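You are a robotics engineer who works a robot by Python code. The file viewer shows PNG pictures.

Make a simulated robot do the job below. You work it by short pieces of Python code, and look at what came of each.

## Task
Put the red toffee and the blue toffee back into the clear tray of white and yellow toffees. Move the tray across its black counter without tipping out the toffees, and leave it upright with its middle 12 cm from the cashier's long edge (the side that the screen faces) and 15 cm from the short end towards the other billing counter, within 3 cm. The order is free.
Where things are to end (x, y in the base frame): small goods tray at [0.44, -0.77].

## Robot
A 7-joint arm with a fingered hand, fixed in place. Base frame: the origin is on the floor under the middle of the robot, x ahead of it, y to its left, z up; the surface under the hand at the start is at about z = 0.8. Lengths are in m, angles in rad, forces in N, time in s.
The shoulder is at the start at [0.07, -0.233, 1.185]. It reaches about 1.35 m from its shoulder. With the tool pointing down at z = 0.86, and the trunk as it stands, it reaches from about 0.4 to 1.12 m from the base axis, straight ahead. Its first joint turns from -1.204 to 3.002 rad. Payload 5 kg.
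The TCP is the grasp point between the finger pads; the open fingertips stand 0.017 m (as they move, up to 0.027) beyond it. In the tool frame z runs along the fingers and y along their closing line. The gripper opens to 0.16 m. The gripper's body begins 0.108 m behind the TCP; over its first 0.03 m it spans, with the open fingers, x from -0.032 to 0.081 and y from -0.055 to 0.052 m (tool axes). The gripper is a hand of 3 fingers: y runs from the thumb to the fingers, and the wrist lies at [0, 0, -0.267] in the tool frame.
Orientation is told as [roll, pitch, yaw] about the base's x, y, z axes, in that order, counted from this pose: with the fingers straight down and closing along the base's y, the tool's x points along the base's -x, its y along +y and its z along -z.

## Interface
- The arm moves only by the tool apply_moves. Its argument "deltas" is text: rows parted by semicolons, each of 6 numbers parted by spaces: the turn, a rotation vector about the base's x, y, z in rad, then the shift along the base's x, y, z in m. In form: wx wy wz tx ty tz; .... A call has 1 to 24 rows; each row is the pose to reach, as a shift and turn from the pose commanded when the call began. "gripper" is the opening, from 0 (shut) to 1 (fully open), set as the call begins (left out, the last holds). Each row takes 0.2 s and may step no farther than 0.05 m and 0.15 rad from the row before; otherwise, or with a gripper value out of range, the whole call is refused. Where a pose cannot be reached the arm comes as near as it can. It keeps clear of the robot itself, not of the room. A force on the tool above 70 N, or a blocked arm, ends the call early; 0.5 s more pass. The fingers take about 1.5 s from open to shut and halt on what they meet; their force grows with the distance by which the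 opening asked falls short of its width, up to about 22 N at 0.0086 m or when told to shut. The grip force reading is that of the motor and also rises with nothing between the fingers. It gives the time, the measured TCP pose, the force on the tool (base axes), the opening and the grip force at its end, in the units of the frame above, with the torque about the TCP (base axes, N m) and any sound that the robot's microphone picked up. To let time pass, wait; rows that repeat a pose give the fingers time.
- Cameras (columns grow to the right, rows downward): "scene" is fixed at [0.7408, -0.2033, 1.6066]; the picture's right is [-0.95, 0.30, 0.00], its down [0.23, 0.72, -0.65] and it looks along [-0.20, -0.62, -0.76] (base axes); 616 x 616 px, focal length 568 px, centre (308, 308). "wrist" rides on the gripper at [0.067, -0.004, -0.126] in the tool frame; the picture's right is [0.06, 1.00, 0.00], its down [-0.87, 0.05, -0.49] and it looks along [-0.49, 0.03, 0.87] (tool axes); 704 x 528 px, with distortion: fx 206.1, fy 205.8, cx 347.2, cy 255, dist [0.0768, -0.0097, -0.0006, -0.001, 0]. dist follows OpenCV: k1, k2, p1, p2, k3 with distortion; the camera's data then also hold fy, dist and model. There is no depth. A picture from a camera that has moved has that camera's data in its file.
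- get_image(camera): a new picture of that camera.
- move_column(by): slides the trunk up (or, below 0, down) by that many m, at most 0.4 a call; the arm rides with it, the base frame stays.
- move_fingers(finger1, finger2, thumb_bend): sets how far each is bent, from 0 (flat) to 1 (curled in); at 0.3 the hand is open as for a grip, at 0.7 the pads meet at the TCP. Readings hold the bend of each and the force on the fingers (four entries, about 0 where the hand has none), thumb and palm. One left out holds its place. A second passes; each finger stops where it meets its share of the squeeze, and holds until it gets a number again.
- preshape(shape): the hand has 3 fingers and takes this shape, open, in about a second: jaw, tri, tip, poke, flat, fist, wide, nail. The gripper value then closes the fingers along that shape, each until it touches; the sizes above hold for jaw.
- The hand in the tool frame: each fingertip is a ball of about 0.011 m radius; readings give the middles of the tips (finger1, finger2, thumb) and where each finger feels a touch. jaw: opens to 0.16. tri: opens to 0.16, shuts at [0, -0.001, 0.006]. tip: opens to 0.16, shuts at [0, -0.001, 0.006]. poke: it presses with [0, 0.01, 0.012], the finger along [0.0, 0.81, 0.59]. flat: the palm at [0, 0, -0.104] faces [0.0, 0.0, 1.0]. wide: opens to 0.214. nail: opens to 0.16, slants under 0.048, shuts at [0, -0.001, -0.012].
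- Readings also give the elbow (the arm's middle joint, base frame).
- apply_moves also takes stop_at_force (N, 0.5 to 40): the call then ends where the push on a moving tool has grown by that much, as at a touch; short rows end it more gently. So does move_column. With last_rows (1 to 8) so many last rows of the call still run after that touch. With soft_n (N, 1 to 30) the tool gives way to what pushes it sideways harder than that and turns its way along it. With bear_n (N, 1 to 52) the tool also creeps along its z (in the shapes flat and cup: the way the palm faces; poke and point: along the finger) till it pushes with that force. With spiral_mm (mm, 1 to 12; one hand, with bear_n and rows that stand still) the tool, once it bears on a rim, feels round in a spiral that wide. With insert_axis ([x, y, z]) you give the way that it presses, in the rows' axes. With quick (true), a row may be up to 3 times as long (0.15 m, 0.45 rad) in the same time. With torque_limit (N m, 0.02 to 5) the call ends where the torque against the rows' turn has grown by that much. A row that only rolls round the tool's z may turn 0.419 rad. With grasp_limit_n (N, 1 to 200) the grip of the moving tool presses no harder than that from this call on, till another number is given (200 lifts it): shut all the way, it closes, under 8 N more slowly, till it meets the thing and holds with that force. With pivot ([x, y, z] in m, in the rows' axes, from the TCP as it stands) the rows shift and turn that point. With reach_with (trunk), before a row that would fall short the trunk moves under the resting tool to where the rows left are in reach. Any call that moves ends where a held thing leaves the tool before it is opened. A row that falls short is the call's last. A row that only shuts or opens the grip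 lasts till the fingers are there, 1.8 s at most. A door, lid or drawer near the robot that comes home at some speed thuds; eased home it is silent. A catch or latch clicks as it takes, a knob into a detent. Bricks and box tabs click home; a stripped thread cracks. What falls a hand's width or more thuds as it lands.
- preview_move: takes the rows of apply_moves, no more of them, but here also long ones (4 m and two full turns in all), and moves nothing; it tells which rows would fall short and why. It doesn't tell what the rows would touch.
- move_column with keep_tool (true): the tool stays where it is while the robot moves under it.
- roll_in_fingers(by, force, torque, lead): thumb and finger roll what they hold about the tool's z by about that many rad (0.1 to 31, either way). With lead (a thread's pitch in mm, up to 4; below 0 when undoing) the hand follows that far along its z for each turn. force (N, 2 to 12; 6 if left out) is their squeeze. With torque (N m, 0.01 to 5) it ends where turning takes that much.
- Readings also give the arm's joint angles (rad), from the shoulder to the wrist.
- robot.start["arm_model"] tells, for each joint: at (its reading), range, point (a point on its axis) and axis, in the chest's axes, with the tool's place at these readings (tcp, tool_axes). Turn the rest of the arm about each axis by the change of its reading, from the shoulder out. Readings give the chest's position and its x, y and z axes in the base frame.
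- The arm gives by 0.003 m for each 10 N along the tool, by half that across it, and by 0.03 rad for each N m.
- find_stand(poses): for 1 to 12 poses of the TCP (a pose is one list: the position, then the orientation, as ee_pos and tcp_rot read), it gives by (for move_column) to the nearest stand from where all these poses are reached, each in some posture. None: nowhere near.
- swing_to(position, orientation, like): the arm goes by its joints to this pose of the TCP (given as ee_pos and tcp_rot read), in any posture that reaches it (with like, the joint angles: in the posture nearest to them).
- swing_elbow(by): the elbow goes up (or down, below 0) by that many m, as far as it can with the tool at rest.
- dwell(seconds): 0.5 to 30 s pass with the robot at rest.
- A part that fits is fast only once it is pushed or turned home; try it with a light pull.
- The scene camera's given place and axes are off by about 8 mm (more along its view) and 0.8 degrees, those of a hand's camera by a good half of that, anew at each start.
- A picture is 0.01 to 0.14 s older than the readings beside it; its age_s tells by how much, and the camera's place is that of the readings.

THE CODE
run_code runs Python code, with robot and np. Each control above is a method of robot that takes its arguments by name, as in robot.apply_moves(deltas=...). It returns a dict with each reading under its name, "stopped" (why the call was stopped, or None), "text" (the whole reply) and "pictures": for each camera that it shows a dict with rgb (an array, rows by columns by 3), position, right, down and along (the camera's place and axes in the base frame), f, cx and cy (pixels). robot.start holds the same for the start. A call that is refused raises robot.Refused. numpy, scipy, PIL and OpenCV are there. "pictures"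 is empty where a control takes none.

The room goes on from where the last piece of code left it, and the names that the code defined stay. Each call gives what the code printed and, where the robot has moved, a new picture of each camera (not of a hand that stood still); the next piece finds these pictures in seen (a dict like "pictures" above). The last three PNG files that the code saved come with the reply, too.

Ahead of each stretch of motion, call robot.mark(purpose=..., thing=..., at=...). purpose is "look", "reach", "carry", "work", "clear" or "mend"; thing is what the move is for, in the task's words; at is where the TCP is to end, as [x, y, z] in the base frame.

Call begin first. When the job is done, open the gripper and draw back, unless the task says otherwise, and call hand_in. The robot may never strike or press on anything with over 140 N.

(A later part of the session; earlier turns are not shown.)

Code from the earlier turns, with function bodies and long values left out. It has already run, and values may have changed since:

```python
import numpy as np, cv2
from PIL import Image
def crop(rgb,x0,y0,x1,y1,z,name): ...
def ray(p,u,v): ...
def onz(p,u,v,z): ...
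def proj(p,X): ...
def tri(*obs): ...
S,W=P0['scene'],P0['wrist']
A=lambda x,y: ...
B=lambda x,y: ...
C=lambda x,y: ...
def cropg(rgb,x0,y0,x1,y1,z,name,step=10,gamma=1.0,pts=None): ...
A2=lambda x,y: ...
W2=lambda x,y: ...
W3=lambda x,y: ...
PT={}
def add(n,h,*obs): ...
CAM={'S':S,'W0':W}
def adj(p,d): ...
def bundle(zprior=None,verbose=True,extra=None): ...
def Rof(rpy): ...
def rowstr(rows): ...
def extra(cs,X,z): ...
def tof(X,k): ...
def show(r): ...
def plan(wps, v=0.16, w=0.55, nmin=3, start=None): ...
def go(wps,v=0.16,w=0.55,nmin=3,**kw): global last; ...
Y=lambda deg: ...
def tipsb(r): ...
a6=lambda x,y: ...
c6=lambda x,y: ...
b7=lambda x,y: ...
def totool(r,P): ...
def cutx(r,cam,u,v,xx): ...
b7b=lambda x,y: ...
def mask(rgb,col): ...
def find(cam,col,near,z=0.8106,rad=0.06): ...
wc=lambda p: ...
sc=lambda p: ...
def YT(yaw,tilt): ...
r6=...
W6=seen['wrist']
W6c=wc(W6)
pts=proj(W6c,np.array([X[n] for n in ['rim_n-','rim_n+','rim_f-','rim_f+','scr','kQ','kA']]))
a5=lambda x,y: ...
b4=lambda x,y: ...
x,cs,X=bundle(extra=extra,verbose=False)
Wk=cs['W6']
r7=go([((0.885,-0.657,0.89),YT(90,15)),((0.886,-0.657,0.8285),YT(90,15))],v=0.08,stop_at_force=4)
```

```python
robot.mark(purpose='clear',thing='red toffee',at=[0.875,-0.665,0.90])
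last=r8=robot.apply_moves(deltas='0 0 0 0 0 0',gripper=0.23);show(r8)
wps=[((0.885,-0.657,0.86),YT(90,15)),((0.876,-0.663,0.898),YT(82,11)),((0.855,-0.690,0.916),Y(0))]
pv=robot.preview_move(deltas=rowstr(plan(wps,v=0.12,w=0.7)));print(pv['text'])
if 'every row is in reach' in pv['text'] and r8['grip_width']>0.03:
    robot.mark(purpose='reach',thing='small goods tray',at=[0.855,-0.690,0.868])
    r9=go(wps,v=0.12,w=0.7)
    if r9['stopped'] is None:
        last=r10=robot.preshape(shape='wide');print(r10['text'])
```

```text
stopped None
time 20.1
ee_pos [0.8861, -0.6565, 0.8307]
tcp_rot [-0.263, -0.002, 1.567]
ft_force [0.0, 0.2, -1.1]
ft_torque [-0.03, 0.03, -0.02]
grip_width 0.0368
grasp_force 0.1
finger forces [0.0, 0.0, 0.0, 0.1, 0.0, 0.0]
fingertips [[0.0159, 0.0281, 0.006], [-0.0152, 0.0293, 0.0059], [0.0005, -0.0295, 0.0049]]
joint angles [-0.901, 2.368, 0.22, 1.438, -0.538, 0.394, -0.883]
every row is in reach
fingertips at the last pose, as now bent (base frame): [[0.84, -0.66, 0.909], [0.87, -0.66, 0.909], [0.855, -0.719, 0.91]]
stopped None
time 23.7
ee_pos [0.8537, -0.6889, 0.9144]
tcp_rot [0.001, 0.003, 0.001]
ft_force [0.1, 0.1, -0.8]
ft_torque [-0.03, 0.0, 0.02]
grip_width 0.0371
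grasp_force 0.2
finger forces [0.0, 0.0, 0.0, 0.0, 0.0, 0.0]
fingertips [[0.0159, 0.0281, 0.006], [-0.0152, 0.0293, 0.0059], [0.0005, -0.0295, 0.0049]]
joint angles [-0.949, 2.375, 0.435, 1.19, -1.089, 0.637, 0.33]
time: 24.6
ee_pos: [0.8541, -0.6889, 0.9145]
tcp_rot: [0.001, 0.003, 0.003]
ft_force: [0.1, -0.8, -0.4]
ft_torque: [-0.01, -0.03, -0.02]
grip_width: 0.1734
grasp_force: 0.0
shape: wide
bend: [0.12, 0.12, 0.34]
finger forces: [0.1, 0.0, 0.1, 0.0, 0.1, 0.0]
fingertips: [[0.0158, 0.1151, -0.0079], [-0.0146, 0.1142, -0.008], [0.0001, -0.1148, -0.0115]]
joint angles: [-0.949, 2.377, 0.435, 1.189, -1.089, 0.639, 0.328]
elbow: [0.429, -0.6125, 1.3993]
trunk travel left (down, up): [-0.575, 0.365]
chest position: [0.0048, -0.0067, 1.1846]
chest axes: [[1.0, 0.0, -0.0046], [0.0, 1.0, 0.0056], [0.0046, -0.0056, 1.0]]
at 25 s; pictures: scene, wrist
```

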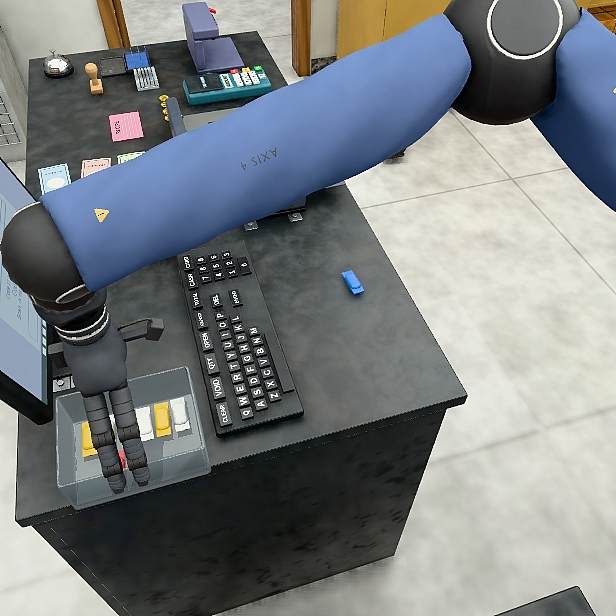

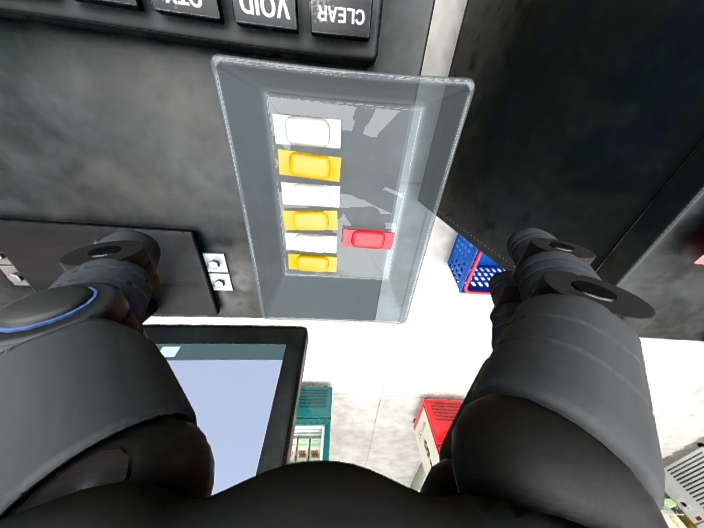

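```python
W10=wc(seen['wrist'])
box=np.array([[0.756,-0.7652,0.88],[0.756,-0.615,0.88],[0.955,-0.7652,0.88],[0.955,-0.615,0.88],X['scr']])
pts=proj(W10,box);print(pts)
cropg(seen['wrist']['rgb'],190,0,500,380,3,'a.png',pts=pts,gamma=0.8)
print([onz(W10,*p,0.88) for p in [(210.5,54),(475.5,78),(262,318),(406,323)]])
print(find(W10,'red',np.array([.886,-.657]),z=0.814))
print('kbd',onz(W10,376,62,0.80),onz(W10,200,40,0.82))
```

```text
[[205.2734  54.0977]
 [473.768   78.8778]
 [260.9324 317.7575]
 [404.2351 322.4505]
 [305.0433 326.3246]]
[array([ 0.7557, -0.7625,  0.88  ]), array([ 0.7556, -0.6142,  0.88  ]), array([ 0.9553, -0.7642,  0.88  ]), array([ 0.9557, -0.613 ,  0.88  ])]
(array([ 0.8893, -0.6548]), 88.45157623291016, 60.80037307739258, 25.277158737182617)
kbd [ 0.733  -0.6643  0.8   ] [ 0.7369 -0.7956  0.82  ]
at 25 s; pictures: a.png
```

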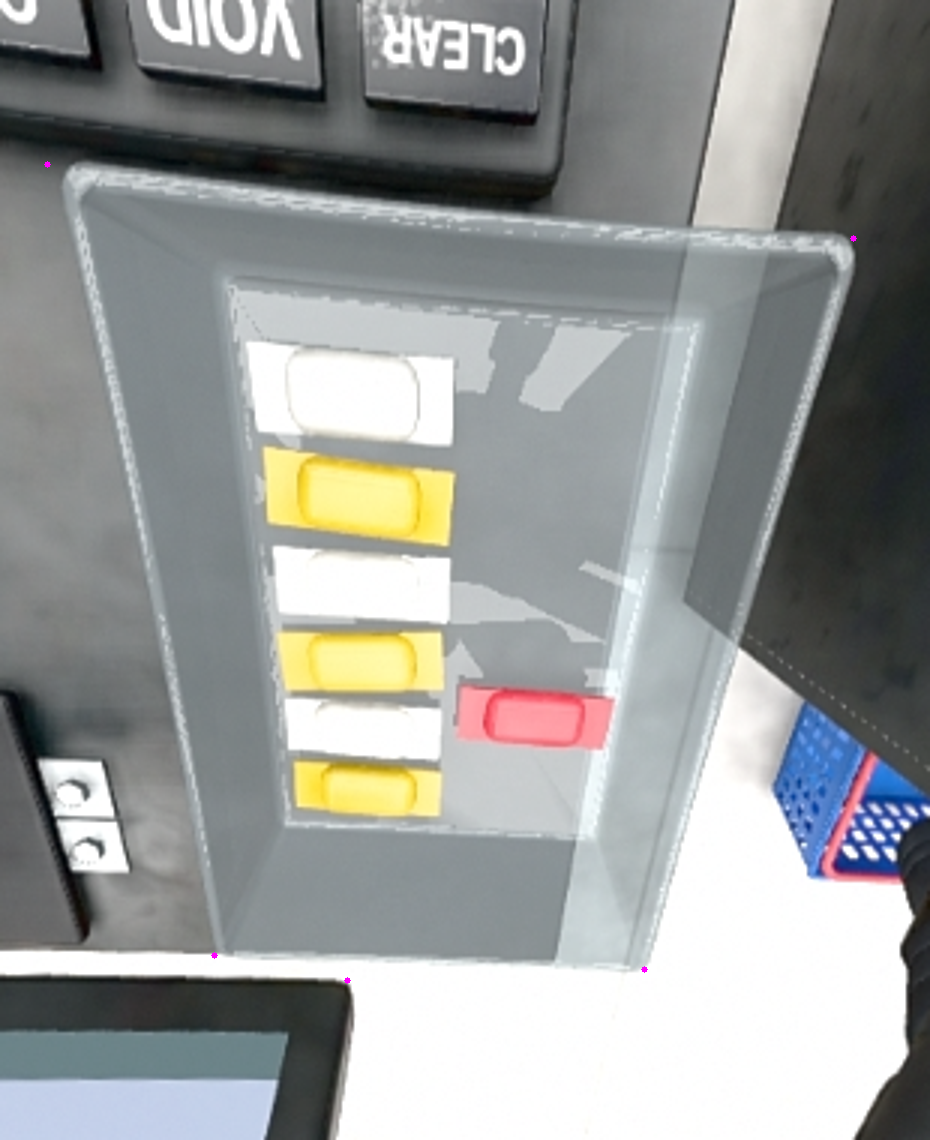

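```python
robot.mark(purpose='reach',thing='small goods tray',at=[0.8555,-0.6887,0.866])
r11=go([((0.8555,-0.6887,0.866),Y(0))],v=0.08,gripper=0.88,stop_at_force=4)
if r11['stopped'] is None and abs(r11['ft_force'][2])<4:
    last=r12=robot.apply_moves(deltas='0 0 0 0 0 0',gripper=0.0,grasp_limit_n=16); print(r12['text'])
```

```text
stopped None
time 27.2
ee_pos [0.8557, -0.6901, 0.867]
tcp_rot [0.0, -0.001, -0.003]
ft_force [-0.2, 0.2, -0.2]
ft_torque [-0.02, 0.05, 0.01]
grip_width 0.1877
grasp_force 0.1
finger forces [0.0, 0.0, 0.0, 0.1, 0.0, 0.1]
fingertips [[0.0143, 0.1043, -0.0026], [-0.0148, 0.1047, -0.0028], [-0.0003, -0.1057, -0.0038]]
joint angles [-1.018, 2.353, 0.475, 1.194, -1.051, 0.585, 0.356]
time: 29.1
ee_pos: [0.8566, -0.69, 0.8666]
tcp_rot: [-0.002, -0.003, -0.003]
ft_force: [0.1, 1.1, 0.7]
mean force: [0.04, 0.09, -0.04]
ft_torque: [-0.04, -0.01, 0.01]
grip_width: 0.1499
grasp_force: 16.2
shape: wide
bend: [0.34, 0.33, 0.32]
finger forces: [5.6, 5.6, 0.1, 0.0, 10.3, 0.1]
fingertips: [[0.0158, 0.0829, 0.0059], [-0.0143, 0.0846, 0.0065], [-0.0003, -0.0852, 0.0062]]
touch: [[0.0153, 0.0745, 0.0017], [-0.0151, 0.0745, -0.0032], [0.0007, -0.0756, -0.01]]
joint angles: [-1.016, 2.351, 0.475, 1.196, -1.051, 0.583, 0.356]
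elbow: [0.4329, -0.62, 1.3739]
joints allow a turn about the tool's z of: [2.793, -3.665]
trunk travel left (down, up): [-0.575, 0.365]
chest position: [0.0048, -0.0067, 1.1851]
chest axes: [[1.0, 0.0, -0.0046], [0.0, 1.0, 0.0056], [0.0046, -0.0056, 1.0]]
at 29 s; pictures: scene, wrist
```

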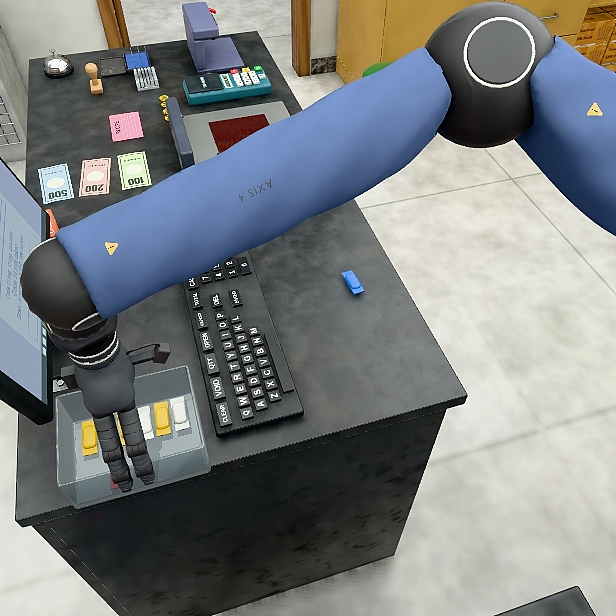

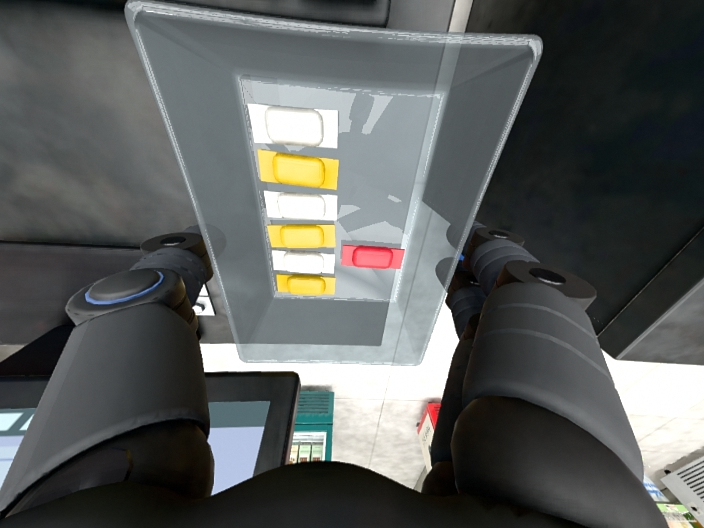

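```python
robot.mark(purpose='carry',thing='small goods tray',at=[0.441,-0.773,0.867])
p=np.array(last['ee_pos']);o=tuple(last['tcp_rot'])
r13=go([(p+[-0.003,0,0.004],o),(p+[-0.007,-0.001,0.012],o),(p+[-0.009,-0.003,0.034],o),(p+[-0.014,-0.006,0.05],o)],v=0.05,stop_at_force=10)
print(r13['text'])
```

```text
stopped None
time 31.8
ee_pos [0.8425, -0.6954, 0.9172]
tcp_rot [0.0, -0.003, -0.003]
ft_force [1.0, -0.2, -2.3]
ft_torque [0.02, -0.02, 0.0]
grip_width 0.148
grasp_force 15.9
finger forces [9.2, 7.3, 0.0, 0.1, 16.1, 0.1]
fingertips [[0.0158, 0.0829, 0.0059], [-0.0143, 0.0846, 0.0065], [-0.0001, -0.0851, 0.0064]]
joint angles [-0.927, 2.344, 0.443, 1.225, -1.103, 0.606, 0.332]
time: 31.8
ee_pos: [0.8425, -0.6954, 0.9172]
tcp_rot: [0.0, -0.003, -0.003]
ft_force: [1.0, -0.2, -2.3]
ft_torque: [0.02, -0.02, 0.0]
grip_width: 0.148
grasp_force: 15.9
shape: wide
bend: [0.34, 0.33, 0.33]
finger forces: [9.2, 7.3, 0.0, 0.1, 16.1, 0.1]
fingertips: [[0.0158, 0.0829, 0.0059], [-0.0143, 0.0846, 0.0065], [-0.0001, -0.0851, 0.0064]]
touch: [[0.0149, 0.0754, 0.0004], [-0.0148, 0.0757, -0.0017], [-0.0003, -0.0751, -0.0081]]
joint angles: [-0.927, 2.344, 0.443, 1.225, -1.103, 0.606, 0.332]
elbow: [0.4135, -0.6239, 1.4022]
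joints allow a turn about the tool's z of: [2.793, -3.665]
trunk travel left (down, up): [-0.575, 0.365]
chest position: [0.0048, -0.007, 1.1851]
chest axes: [[1.0, 0.0001, -0.0047], [0.0, 1.0, 0.0058], [0.0047, -0.0058, 1.0]]
at 32 s; pictures: scene, wrist
```

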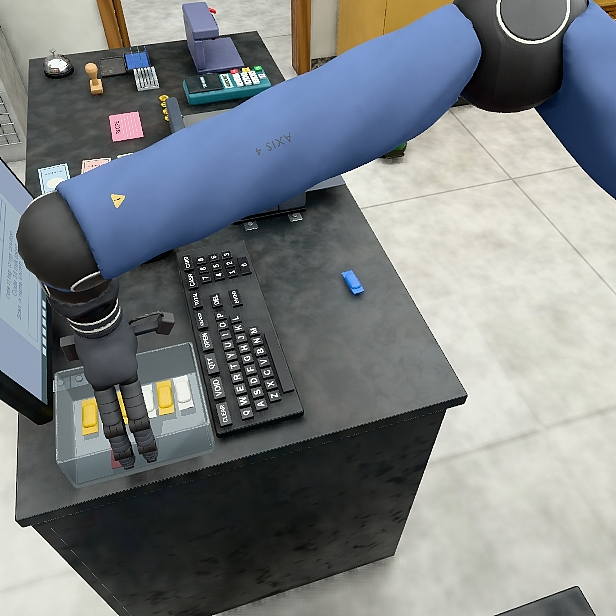

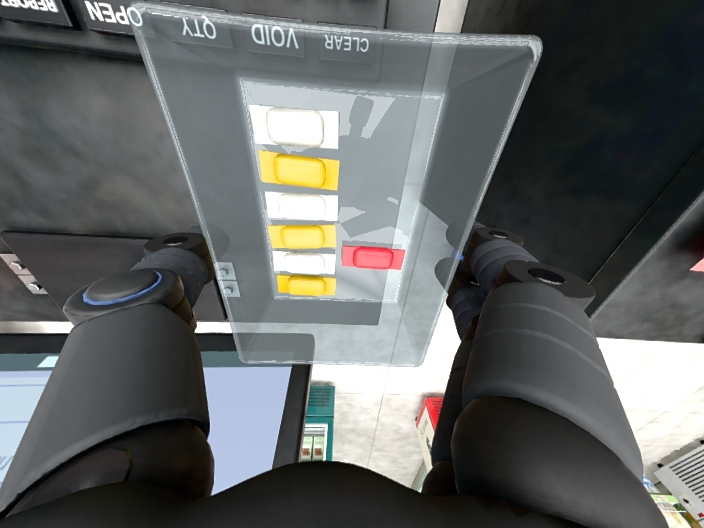

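```python
o=(-0.001,-0.003,-0.002)
wps=[((0.76,-0.715,0.928),o),((0.52,-0.762,0.925),o),((0.455,-0.772,0.905),o),((0.441,-0.774,0.876),o)]
pv=robot.preview_move(deltas=rowstr(plan(wps,v=0.14)));print(pv['text'])
if 'every row is in reach' in pv['text']:
    r14=go(wps,v=0.14)
    if r14['stopped'] is None and r14['grip_width']>0.14:
        r15=go([((0.441,-0.774,0.8650),o)],v=0.02,nmin=4,stop_at_force=3)
```

```text
every row is in reach
fingertips at the last pose, as now bent (base frame): [[0.426, -0.69, 0.869], [0.456, -0.689, 0.868], [0.44, -0.858, 0.869]]
stopped None
time 35.8
ee_pos [0.4406, -0.7738, 0.8763]
tcp_rot [-0.001, 0.001, -0.004]
ft_force [0.2, -0.1, -2.3]
ft_torque [0.02, 0.03, 0.0]
grip_width 0.1479
grasp_force 16.1
finger forces [9.1, 6.7, 0.0, 0.0, 15.8, 0.1]
fingertips [[0.0158, 0.0829, 0.0059], [-0.0151, 0.0825, 0.0068], [-0.0001, -0.0851, 0.0064]]
joint angles [0.265, 2.018, -0.614, 1.951, -1.117, 0.279, 0.253]
stopped stopped in row 5: the force on the tool changed by as much as was asked; the commanded pose now lies on the row's line, as far along as the tool got
time 37.4
ee_pos [0.4411, -0.7738, 0.868]
tcp_rot [-0.003, 0.0, -0.002]
ft_force [-0.1, -0.2, -1.1]
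ft_torque [0.0, 0.02, -0.01]
grip_width 0.1479
grasp_force 15.8
finger forces [9.2, 6.7, 0.0, 0.1, 16.3, 0.1]
fingertips [[0.0158, 0.0829, 0.0059], [-0.0151, 0.0825, 0.0068], [-0.0001, -0.0851, 0.0064]]
joint angles [0.262, 2.007, -0.62, 1.951, -1.112, 0.264, 0.257]
at 37 s; pictures: scene, wrist
```

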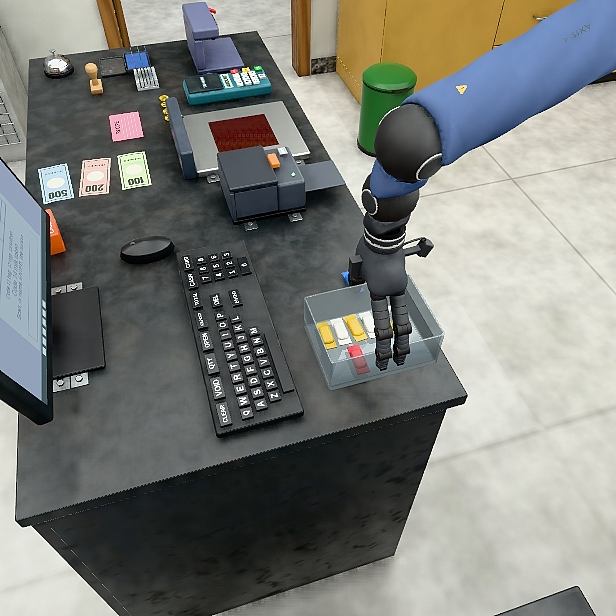

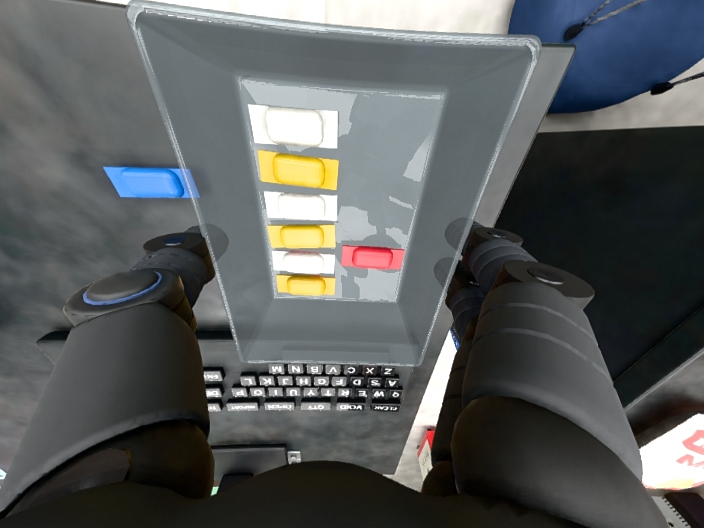

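```python
fb=find(wc(seen['wrist']),'blue',np.array([.417,-.921]));print(fb)
robot.mark(purpose='clear',thing='small goods tray',at=[0.441,-0.776,0.908])
last=r16=robot.apply_moves(deltas='0 0 0 0 0 0',gripper=0.85);show(r16)
assert r16['grip_width']>0.17
r17=go([((0.441,-0.775,0.908),o)],v=0.12)
wps=[((0.433,-0.825,0.92),Y(42)),((0.420,-0.905,0.905),Y(87)),((0.417,-0.921,0.85),Y(94.6))]
pv=robot.preview_move(deltas=rowstr(plan(wps,v=0.14,w=0.7)));print(pv['text'])
if 'every row is in reach' in pv['text'] and r17['stopped'] is None:
    robot.mark(purpose='reach',thing='blue toffee',at=[0.417,-0.921,0.8195])
    r18=go(wps,v=0.14,w=0.7,gripper=0.27)
```

```text
(array([ 0.4182, -0.9224]), 94.54456949234009, 60.63336181640625, 22.388830184936523)
stopped None
time 39.0
ee_pos [0.4411, -0.7724, 0.8665]
tcp_rot [-0.001, 0.0, -0.003]
ft_force [0.4, -0.2, -0.5]
ft_torque [-0.03, 0.03, 0.02]
grip_width 0.182
grasp_force 0.0
finger forces [0.0, 0.0, 0.0, 0.0, 0.0, 0.1]
fingertips [[0.0152, 0.1018, 0.0004], [-0.015, 0.1007, 0.0003], [0.0001, -0.1029, -0.0015]]
joint angles [0.262, 2.007, -0.621, 1.951, -1.11, 0.262, 0.257]
stopped None
time 40.6
ee_pos [0.4415, -0.7761, 0.9091]
tcp_rot [-0.005, -0.009, 0.004]
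ft_force [0.0, -0.1, 1.1]
ft_torque [-0.03, -0.07, 0.0]
grip_width 0.1821
grasp_force 0.0
finger forces [0.0, 0.1, 0.0, 0.0, 0.0, 0.0]
fingertips [[0.0152, 0.1018, 0.0004], [-0.015, 0.1007, 0.0003], [0.0001, -0.1029, -0.0015]]
joint angles [0.284, 2.053, -0.595, 1.95, -1.136, 0.316, 0.237]
every row is in reach
fingertips at the last pose, as now bent (base frame): [[0.316, -0.944, 0.85], [0.315, -0.914, 0.85], [0.519, -0.913, 0.851]]
stopped None
time 44.2
ee_pos [0.4165, -0.9204, 0.8506]
tcp_rot [0.005, -0.001, 1.644]
ft_force [0.9, 0.0, -0.3]
ft_torque [0.01, 0.02, 0.01]
grip_width 0.0567
grasp_force 0.1
finger forces [0.0, 0.1, 0.0, 0.1, 0.0, 0.0]
fingertips [[0.0156, 0.0396, 0.007], [-0.0149, 0.039, 0.0056], [0.0006, -0.0414, 0.0056]]
joint angles [0.019, 2.108, -0.735, 1.672, -0.819, 0.464, -1.571]
at 44 s; pictures: scene, wrist
```

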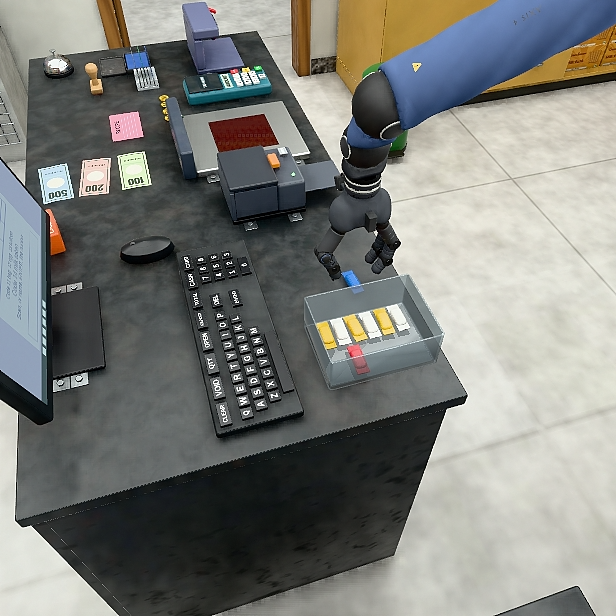

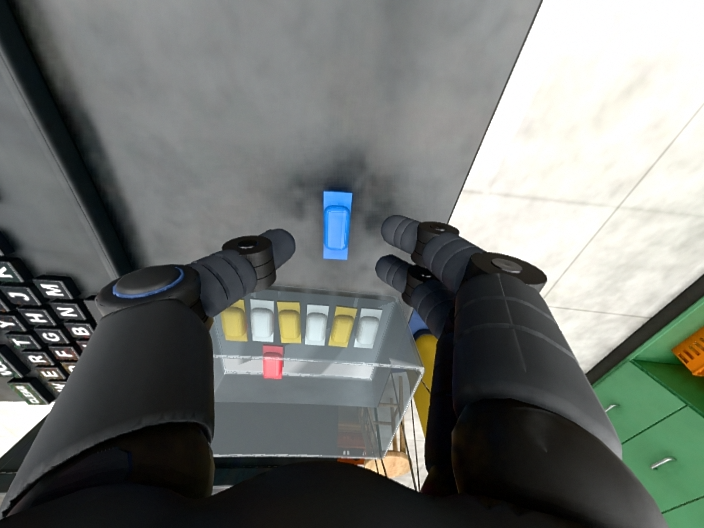

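```python
S18=sc(seen['scene'])
ctr=np.array([0.440,-0.7725])
box=np.array([[ctr[0]+a*0.0995,ctr[1]+b*0.075,z] for z in (0.88,0.801) for a in(-1,1) for b in(-1,1)])
cropg(seen['scene']['rgb'],285,255,475,415,6,'a.png',pts=proj(S18,box),gamma=0.8)
fb2=find(wc(seen['wrist']),'blue',np.array([.417,-.921]));print(fb2)
assert np.linalg.norm(fb2[0]-[.4175,-.9215])<0.005
c=fb2[0]
r19=go([((c[0],c[1],0.8205),Y(94.5))],v=0.06,stop_at_force=5)
if r19['stopped'] is None and abs(r19['ft_force'][2])<5:
    last=r20=robot.apply_moves(deltas='0 0 0 0 0 0',gripper=0.0,grasp_limit_n=10); print(r20['text'])
```

```text
(array([ 0.4195, -0.9218]), 93.85920262336731, 61.00689697265625, 22.238109588623047)
stopped None
time 45.9
ee_pos [0.42, -0.9225, 0.8195]
tcp_rot [-0.004, -0.001, 1.651]
ft_force [0.9, -0.8, -0.5]
ft_torque [0.02, -0.03, -0.01]
grip_width 0.0567
grasp_force 0.1
finger forces [0.1, 0.0, 0.1, 0.0, 0.1, 0.1]
fingertips [[0.0156, 0.0396, 0.007], [-0.0149, 0.039, 0.0056], [0.0006, -0.0414, 0.0056]]
joint angles [0.0, 2.07, -0.735, 1.66, -0.798, 0.433, -1.578]
time: 47.8
ee_pos: [0.42, -0.9225, 0.8194]
tcp_rot: [-0.004, 0.001, 1.651]
ft_force: [0.4, 0.3, 0.0]
mean force: [0.02, -0.18, 0.09]
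ft_torque: [0.01, -0.02, -0.02]
grip_width: 0.0182
grasp_force: 9.8
shape: wide
bend: [0.65, 0.65, 0.65]
finger forces: [3.8, 3.7, 0.0, 0.0, 7.5, 0.0]
fingertips: [[0.0153, 0.0195, 0.0059], [-0.0156, 0.0204, 0.0057], [0.0, -0.0202, 0.0041]]
touch: [[0.015, 0.0113, 0.0062], [-0.0147, 0.0121, 0.0052], [-0.0003, -0.0117, 0.0046]]
joint angles: [0.0, 2.07, -0.737, 1.66, -0.798, 0.431, -1.578]
elbow: [0.0969, -0.7381, 1.4308]
joints allow a turn about the tool's z of: [4.712, -2.094]
trunk travel left (down, up): [-0.575, 0.365]
chest position: [0.0022, -0.007, 1.1833]
chest axes: [[1.0, 0.0, -0.0019], [0.0, 1.0, 0.0069], [0.0019, -0.0069, 1.0]]
at 48 s; pictures: scene, wrist, a.png
```

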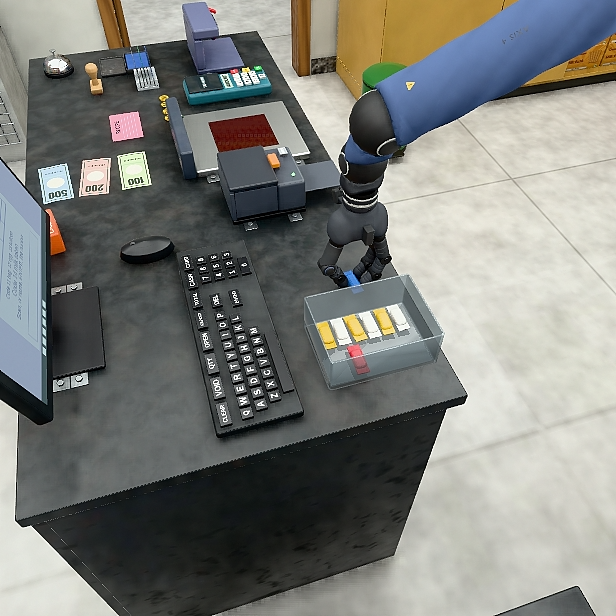

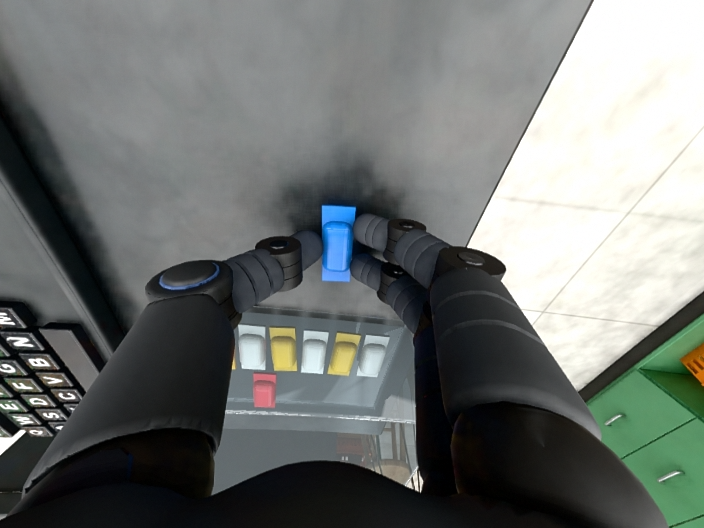

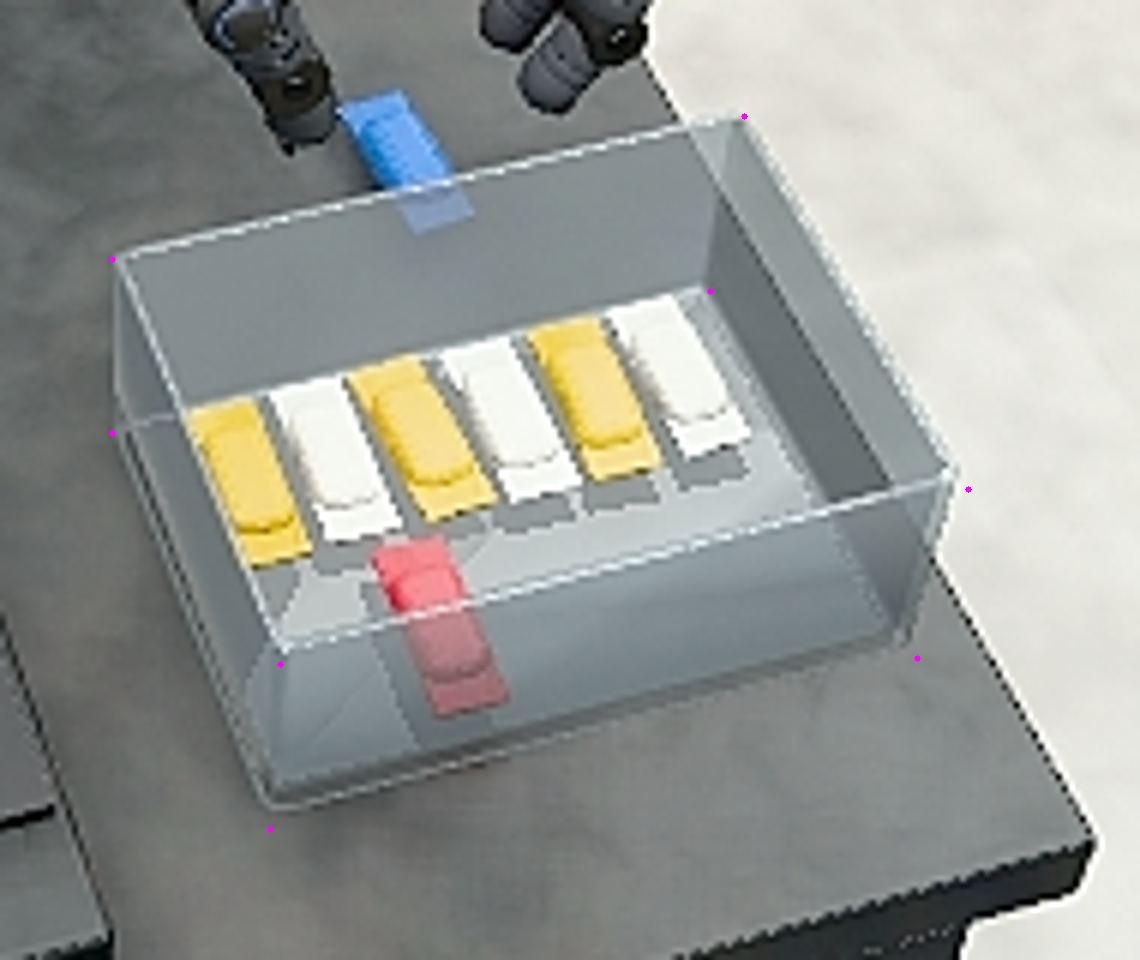

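```python
wps=[((0.420,-0.920,0.87),Y(94)),((0.419,-0.895,0.913),YT(93,-2)),((0.417,-0.80,0.922),YT(91,-5)),((0.4165,-0.7425,0.903),YT(90,-7))]
pv=robot.preview_move(deltas=rowstr(plan(wps,v=0.15)));print(pv['text'])
if 'every row is in reach' in pv['text']:
    robot.mark(purpose='carry',thing='blue toffee',at=[0.4165,-0.7425,0.826])
    r21=go(wps,v=0.15)
W21=wc(robot.get_image(camera='wrist')['pictures']['wrist'])
ctr=np.array([0.4405,-0.7748])
box=np.array([[ctr[0]+a*0.0995,ctr[1]+b*0.075,z] for z in (0.88,0.804) for a in(-1,1) for b in(-1,1)])
land=np.array([[0.4165+a*0.011,-0.7425+b*0.0305,0.814] for a in(-1,1) for b in(-1,1)])
cropg(W21['rgb'],60,0,560,330,2,'a.png',pts=np.vstack([proj(W21,box),proj(W21,land)]),gamma=0.8)
```

```text
every row is in reach
fingertips at the last pose, as now bent (base frame): [[0.395, -0.758, 0.899], [0.395, -0.728, 0.899], [0.435, -0.742, 0.896]]
stopped None
time 50.4
ee_pos [0.4165, -0.7417, 0.901]
tcp_rot [0.126, -0.001, 1.573]
ft_force [-1.1, 0.5, 0.1]
ft_torque [0.04, 0.01, 0.03]
grip_width 0.0177
grasp_force 10.3
finger forces [5.0, 4.2, 0.1, 0.1, 9.2, 0.1]
fingertips [[0.0153, 0.0195, 0.0059], [-0.0156, 0.0204, 0.0057], [0.0002, -0.0201, 0.0059]]
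joint angles [0.012, 2.215, -0.538, 2.014, -0.972, 0.422, -1.222]
at 50 s; pictures: scene, wrist, a.png
```

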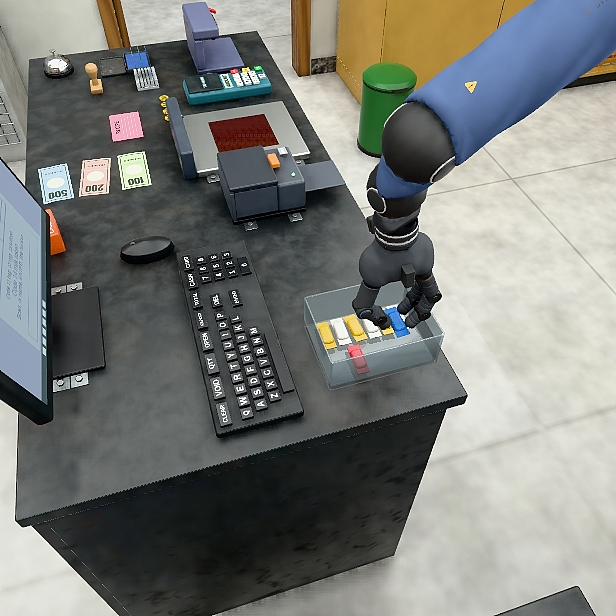

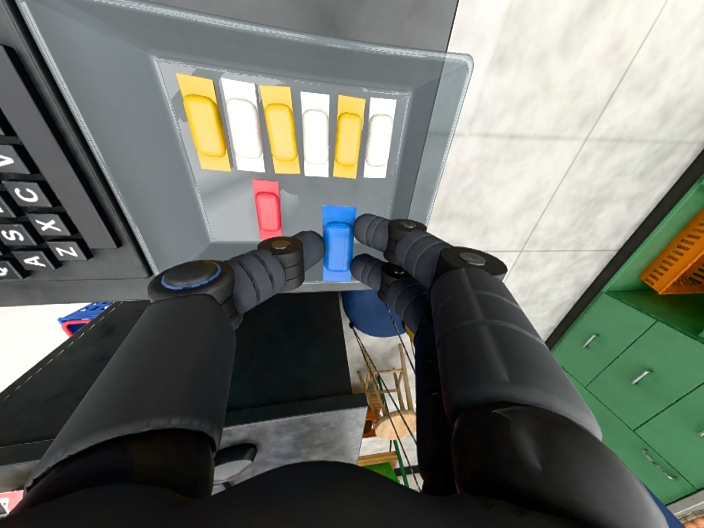

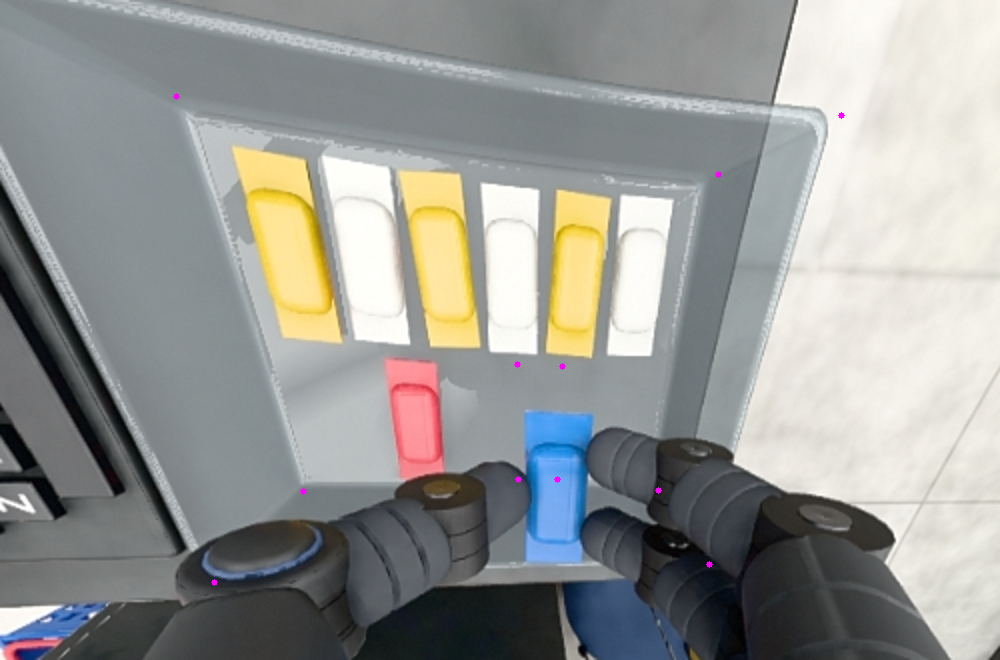

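```python
a2=lambda x,y:(60+x/2-.5,y/2-.5)
wall=onz(W21,*a2(738,430),0.88); red=find(W21,'red',np.array([.4745,-.741]),z=0.814)
print(wall,red)
xt=float(np.clip(((wall[0]+0.002+0.064)+(red[0][0]-0.0115-0.040))/2,0.414,0.422));print(xt)
r22=go([((xt,-0.7420,0.87),YT(90,-7)),((xt,-0.7420,0.8255),YT(90,-7))],v=0.08,stop_at_force=4)
```

```text
[ 0.3443 -0.7634  0.88  ] (array([ 0.4764, -0.7418]), 88.26752471923828, 60.4962272644043, 23.060298919677734)
0.41763218150413084
stopped None
time 53.8
ee_pos [0.4169, -0.7441, 0.8261]
tcp_rot [0.121, -0.004, 1.576]
ft_force [-0.7, -0.5, -0.1]
ft_torque [0.01, 0.02, -0.01]
grip_width 0.0176
grasp_force 10.1
finger forces [4.7, 4.7, 0.0, 0.1, 9.4, 0.0]
fingertips [[0.0152, 0.0202, 0.0068], [-0.0156, 0.0204, 0.0057], [0.0002, -0.0201, 0.0059]]
joint angles [-0.059, 2.126, -0.545, 2.002, -0.923, 0.316, -1.21]
at 54 s; pictures: scene, wrist
```

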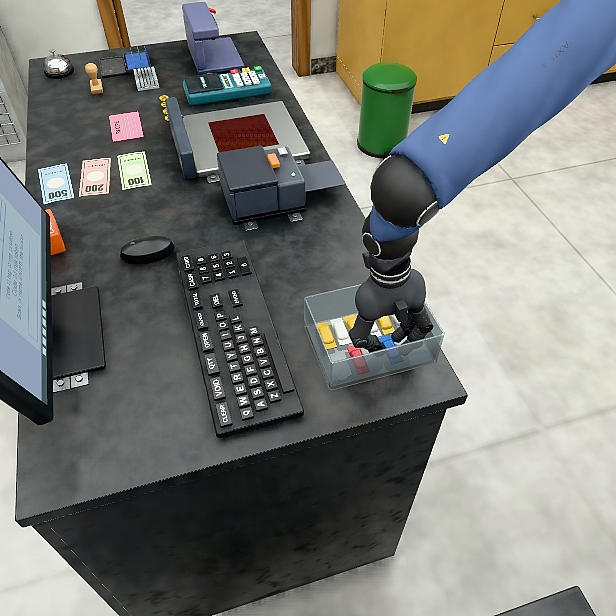

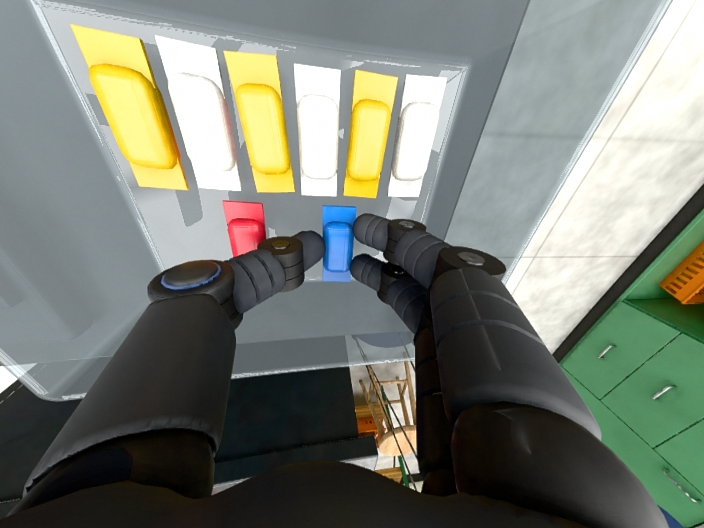

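```python
robot.mark(purpose='clear',thing='blue toffee',at=[0.43,-0.78,1.04])
last=r23=robot.apply_moves(deltas='0 0 0 0 0 0',gripper=0.16);show(r23)
assert r23['grip_width']>0.028
r24=go([((0.417,-0.744,0.87),YT(90,-7)),((0.420,-0.746,0.925),YT(90,-5))],v=0.13)
r25=go([((0.43,-0.78,1.04),Y(90))],v=0.15,gripper=0.75)
```

```text
stopped None
time 54.9
ee_pos [0.4172, -0.7437, 0.8265]
tcp_rot [0.119, -0.002, 1.575]
ft_force [0.0, -0.6, 0.6]
ft_torque [0.0, -0.01, -0.02]
grip_width 0.0322
grasp_force 0.1
finger forces [0.0, 0.0, 0.1, 0.0, 0.0, 0.0]
fingertips [[0.0149, 0.0277, 0.0062], [-0.0145, 0.0269, 0.0067], [0.0002, -0.029, 0.0052]]
joint angles [-0.059, 2.126, -0.545, 2.002, -0.923, 0.316, -1.21]
stopped None
time 56.6
ee_pos [0.4215, -0.7473, 0.9264]
tcp_rot [0.091, 0.006, 1.565]
ft_force [-0.5, 0.0, -1.2]
ft_torque [0.02, -0.02, 0.0]
grip_width 0.0326
grasp_force 0.1
finger forces [0.0, 0.0, 0.0, 0.0, 0.0, 0.0]
fingertips [[0.0149, 0.0277, 0.0062], [-0.0145, 0.0269, 0.0067], [0.0002, -0.029, 0.0052]]
joint angles [0.058, 2.241, -0.55, 2.016, -0.963, 0.438, -1.22]
stopped None
time 58.1
ee_pos [0.4287, -0.7776, 1.0403]
tcp_rot [-0.002, 0.0, 1.574]
ft_force [1.1, 0.4, 0.2]
ft_torque [0.02, 0.0, 0.0]
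grip_width 0.16
grasp_force 0.0
finger forces [0.1, 0.0, 0.1, 0.0, 0.0, 0.1]
fingertips [[0.0152, 0.0906, 0.0057], [-0.0152, 0.0912, 0.0057], [-0.0001, -0.092, 0.0041]]
joint angles [0.187, 2.351, -0.574, 1.941, -0.981, 0.592, -1.325]
at 58 s; pictures: scene, wrist
```

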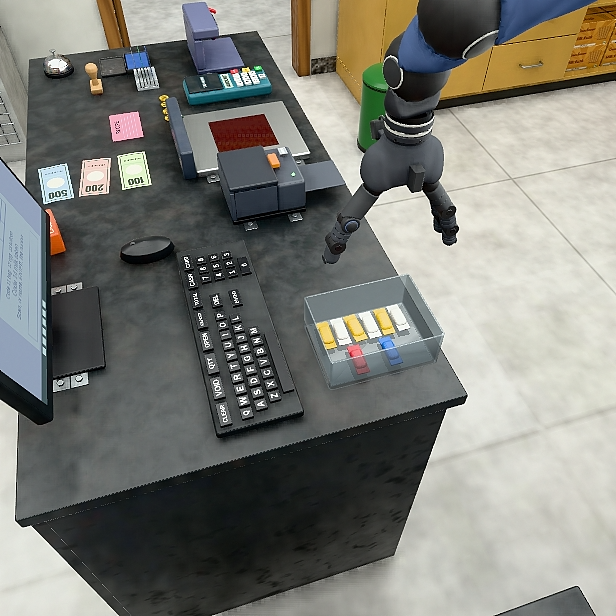

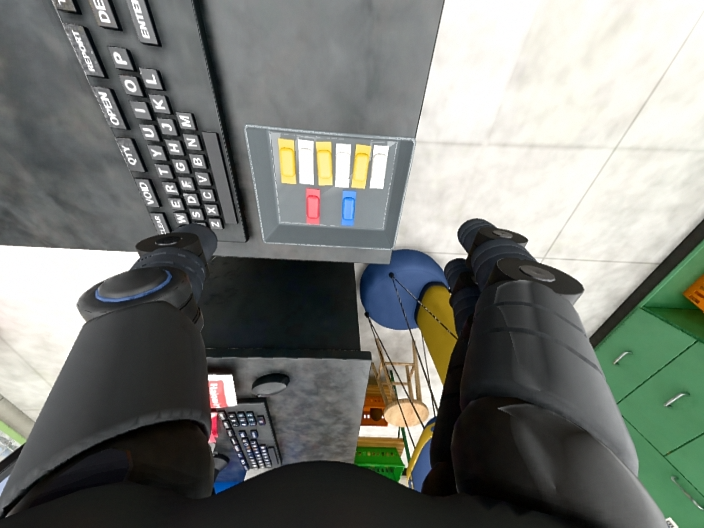

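```python
Wf=wc(seen['wrist']);Sf=sc(seen['scene'])
cw=np.array([onz(Wf,*p,0.88) for p in [(245,124.5),(415.5,138),(391.5,249),(263,242)]])
g6=lambda x,y:(285+x/6-.5,255+y/6-.5)
c2=np.array([onz(Sf,*g6(*p),0.88) for p in [(113,257),(742,115),(960,475),(280,655)]])
cor=onz(Wf,390.5,264,0.80)
print(cw.mean(0),c2.mean(0),cor,X['corner'])
for m in (cw.mean(0),c2.mean(0)): print('from long edge %.3f, from short end %.3f'%(m[0]-X['corner'][0],X['corner'][1]-m[1]))
d=np.abs(seen['scene']['rgb'].astype(int)-S['rgb'].astype(int)).max(2).clip(0,85)*3
Image.fromarray(d.astype(np.uint8)).save('a.png')
cropg(seen['wrist']['rgb'],220,100,440,280,4,'b.png')
```

```text
[ 0.4423 -0.775   0.88  ] [ 0.4397 -0.7748  0.88  ] [ 0.319  -0.6257  0.8   ] [ 0.3207 -0.6267  0.8001]
from long edge 0.122, from short end 0.148
from long edge 0.119, from short end 0.148
at 58 s; pictures: a.png, b.png
```

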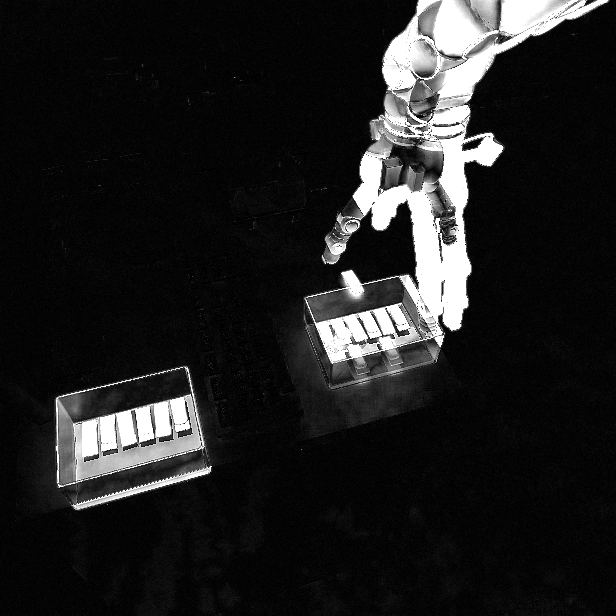

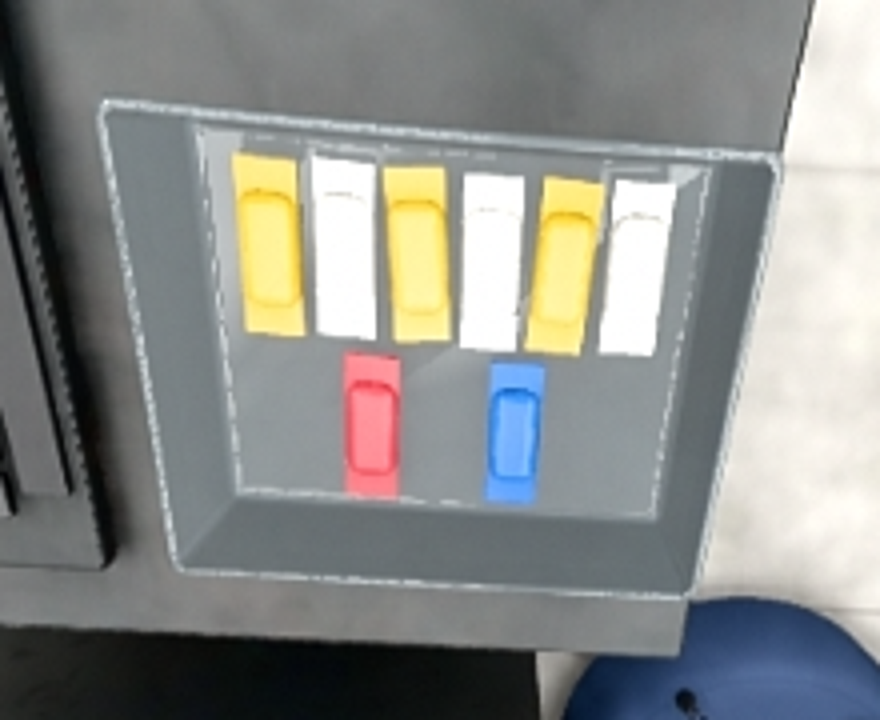

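Request:
hand_in()

```text
Handed in.
```

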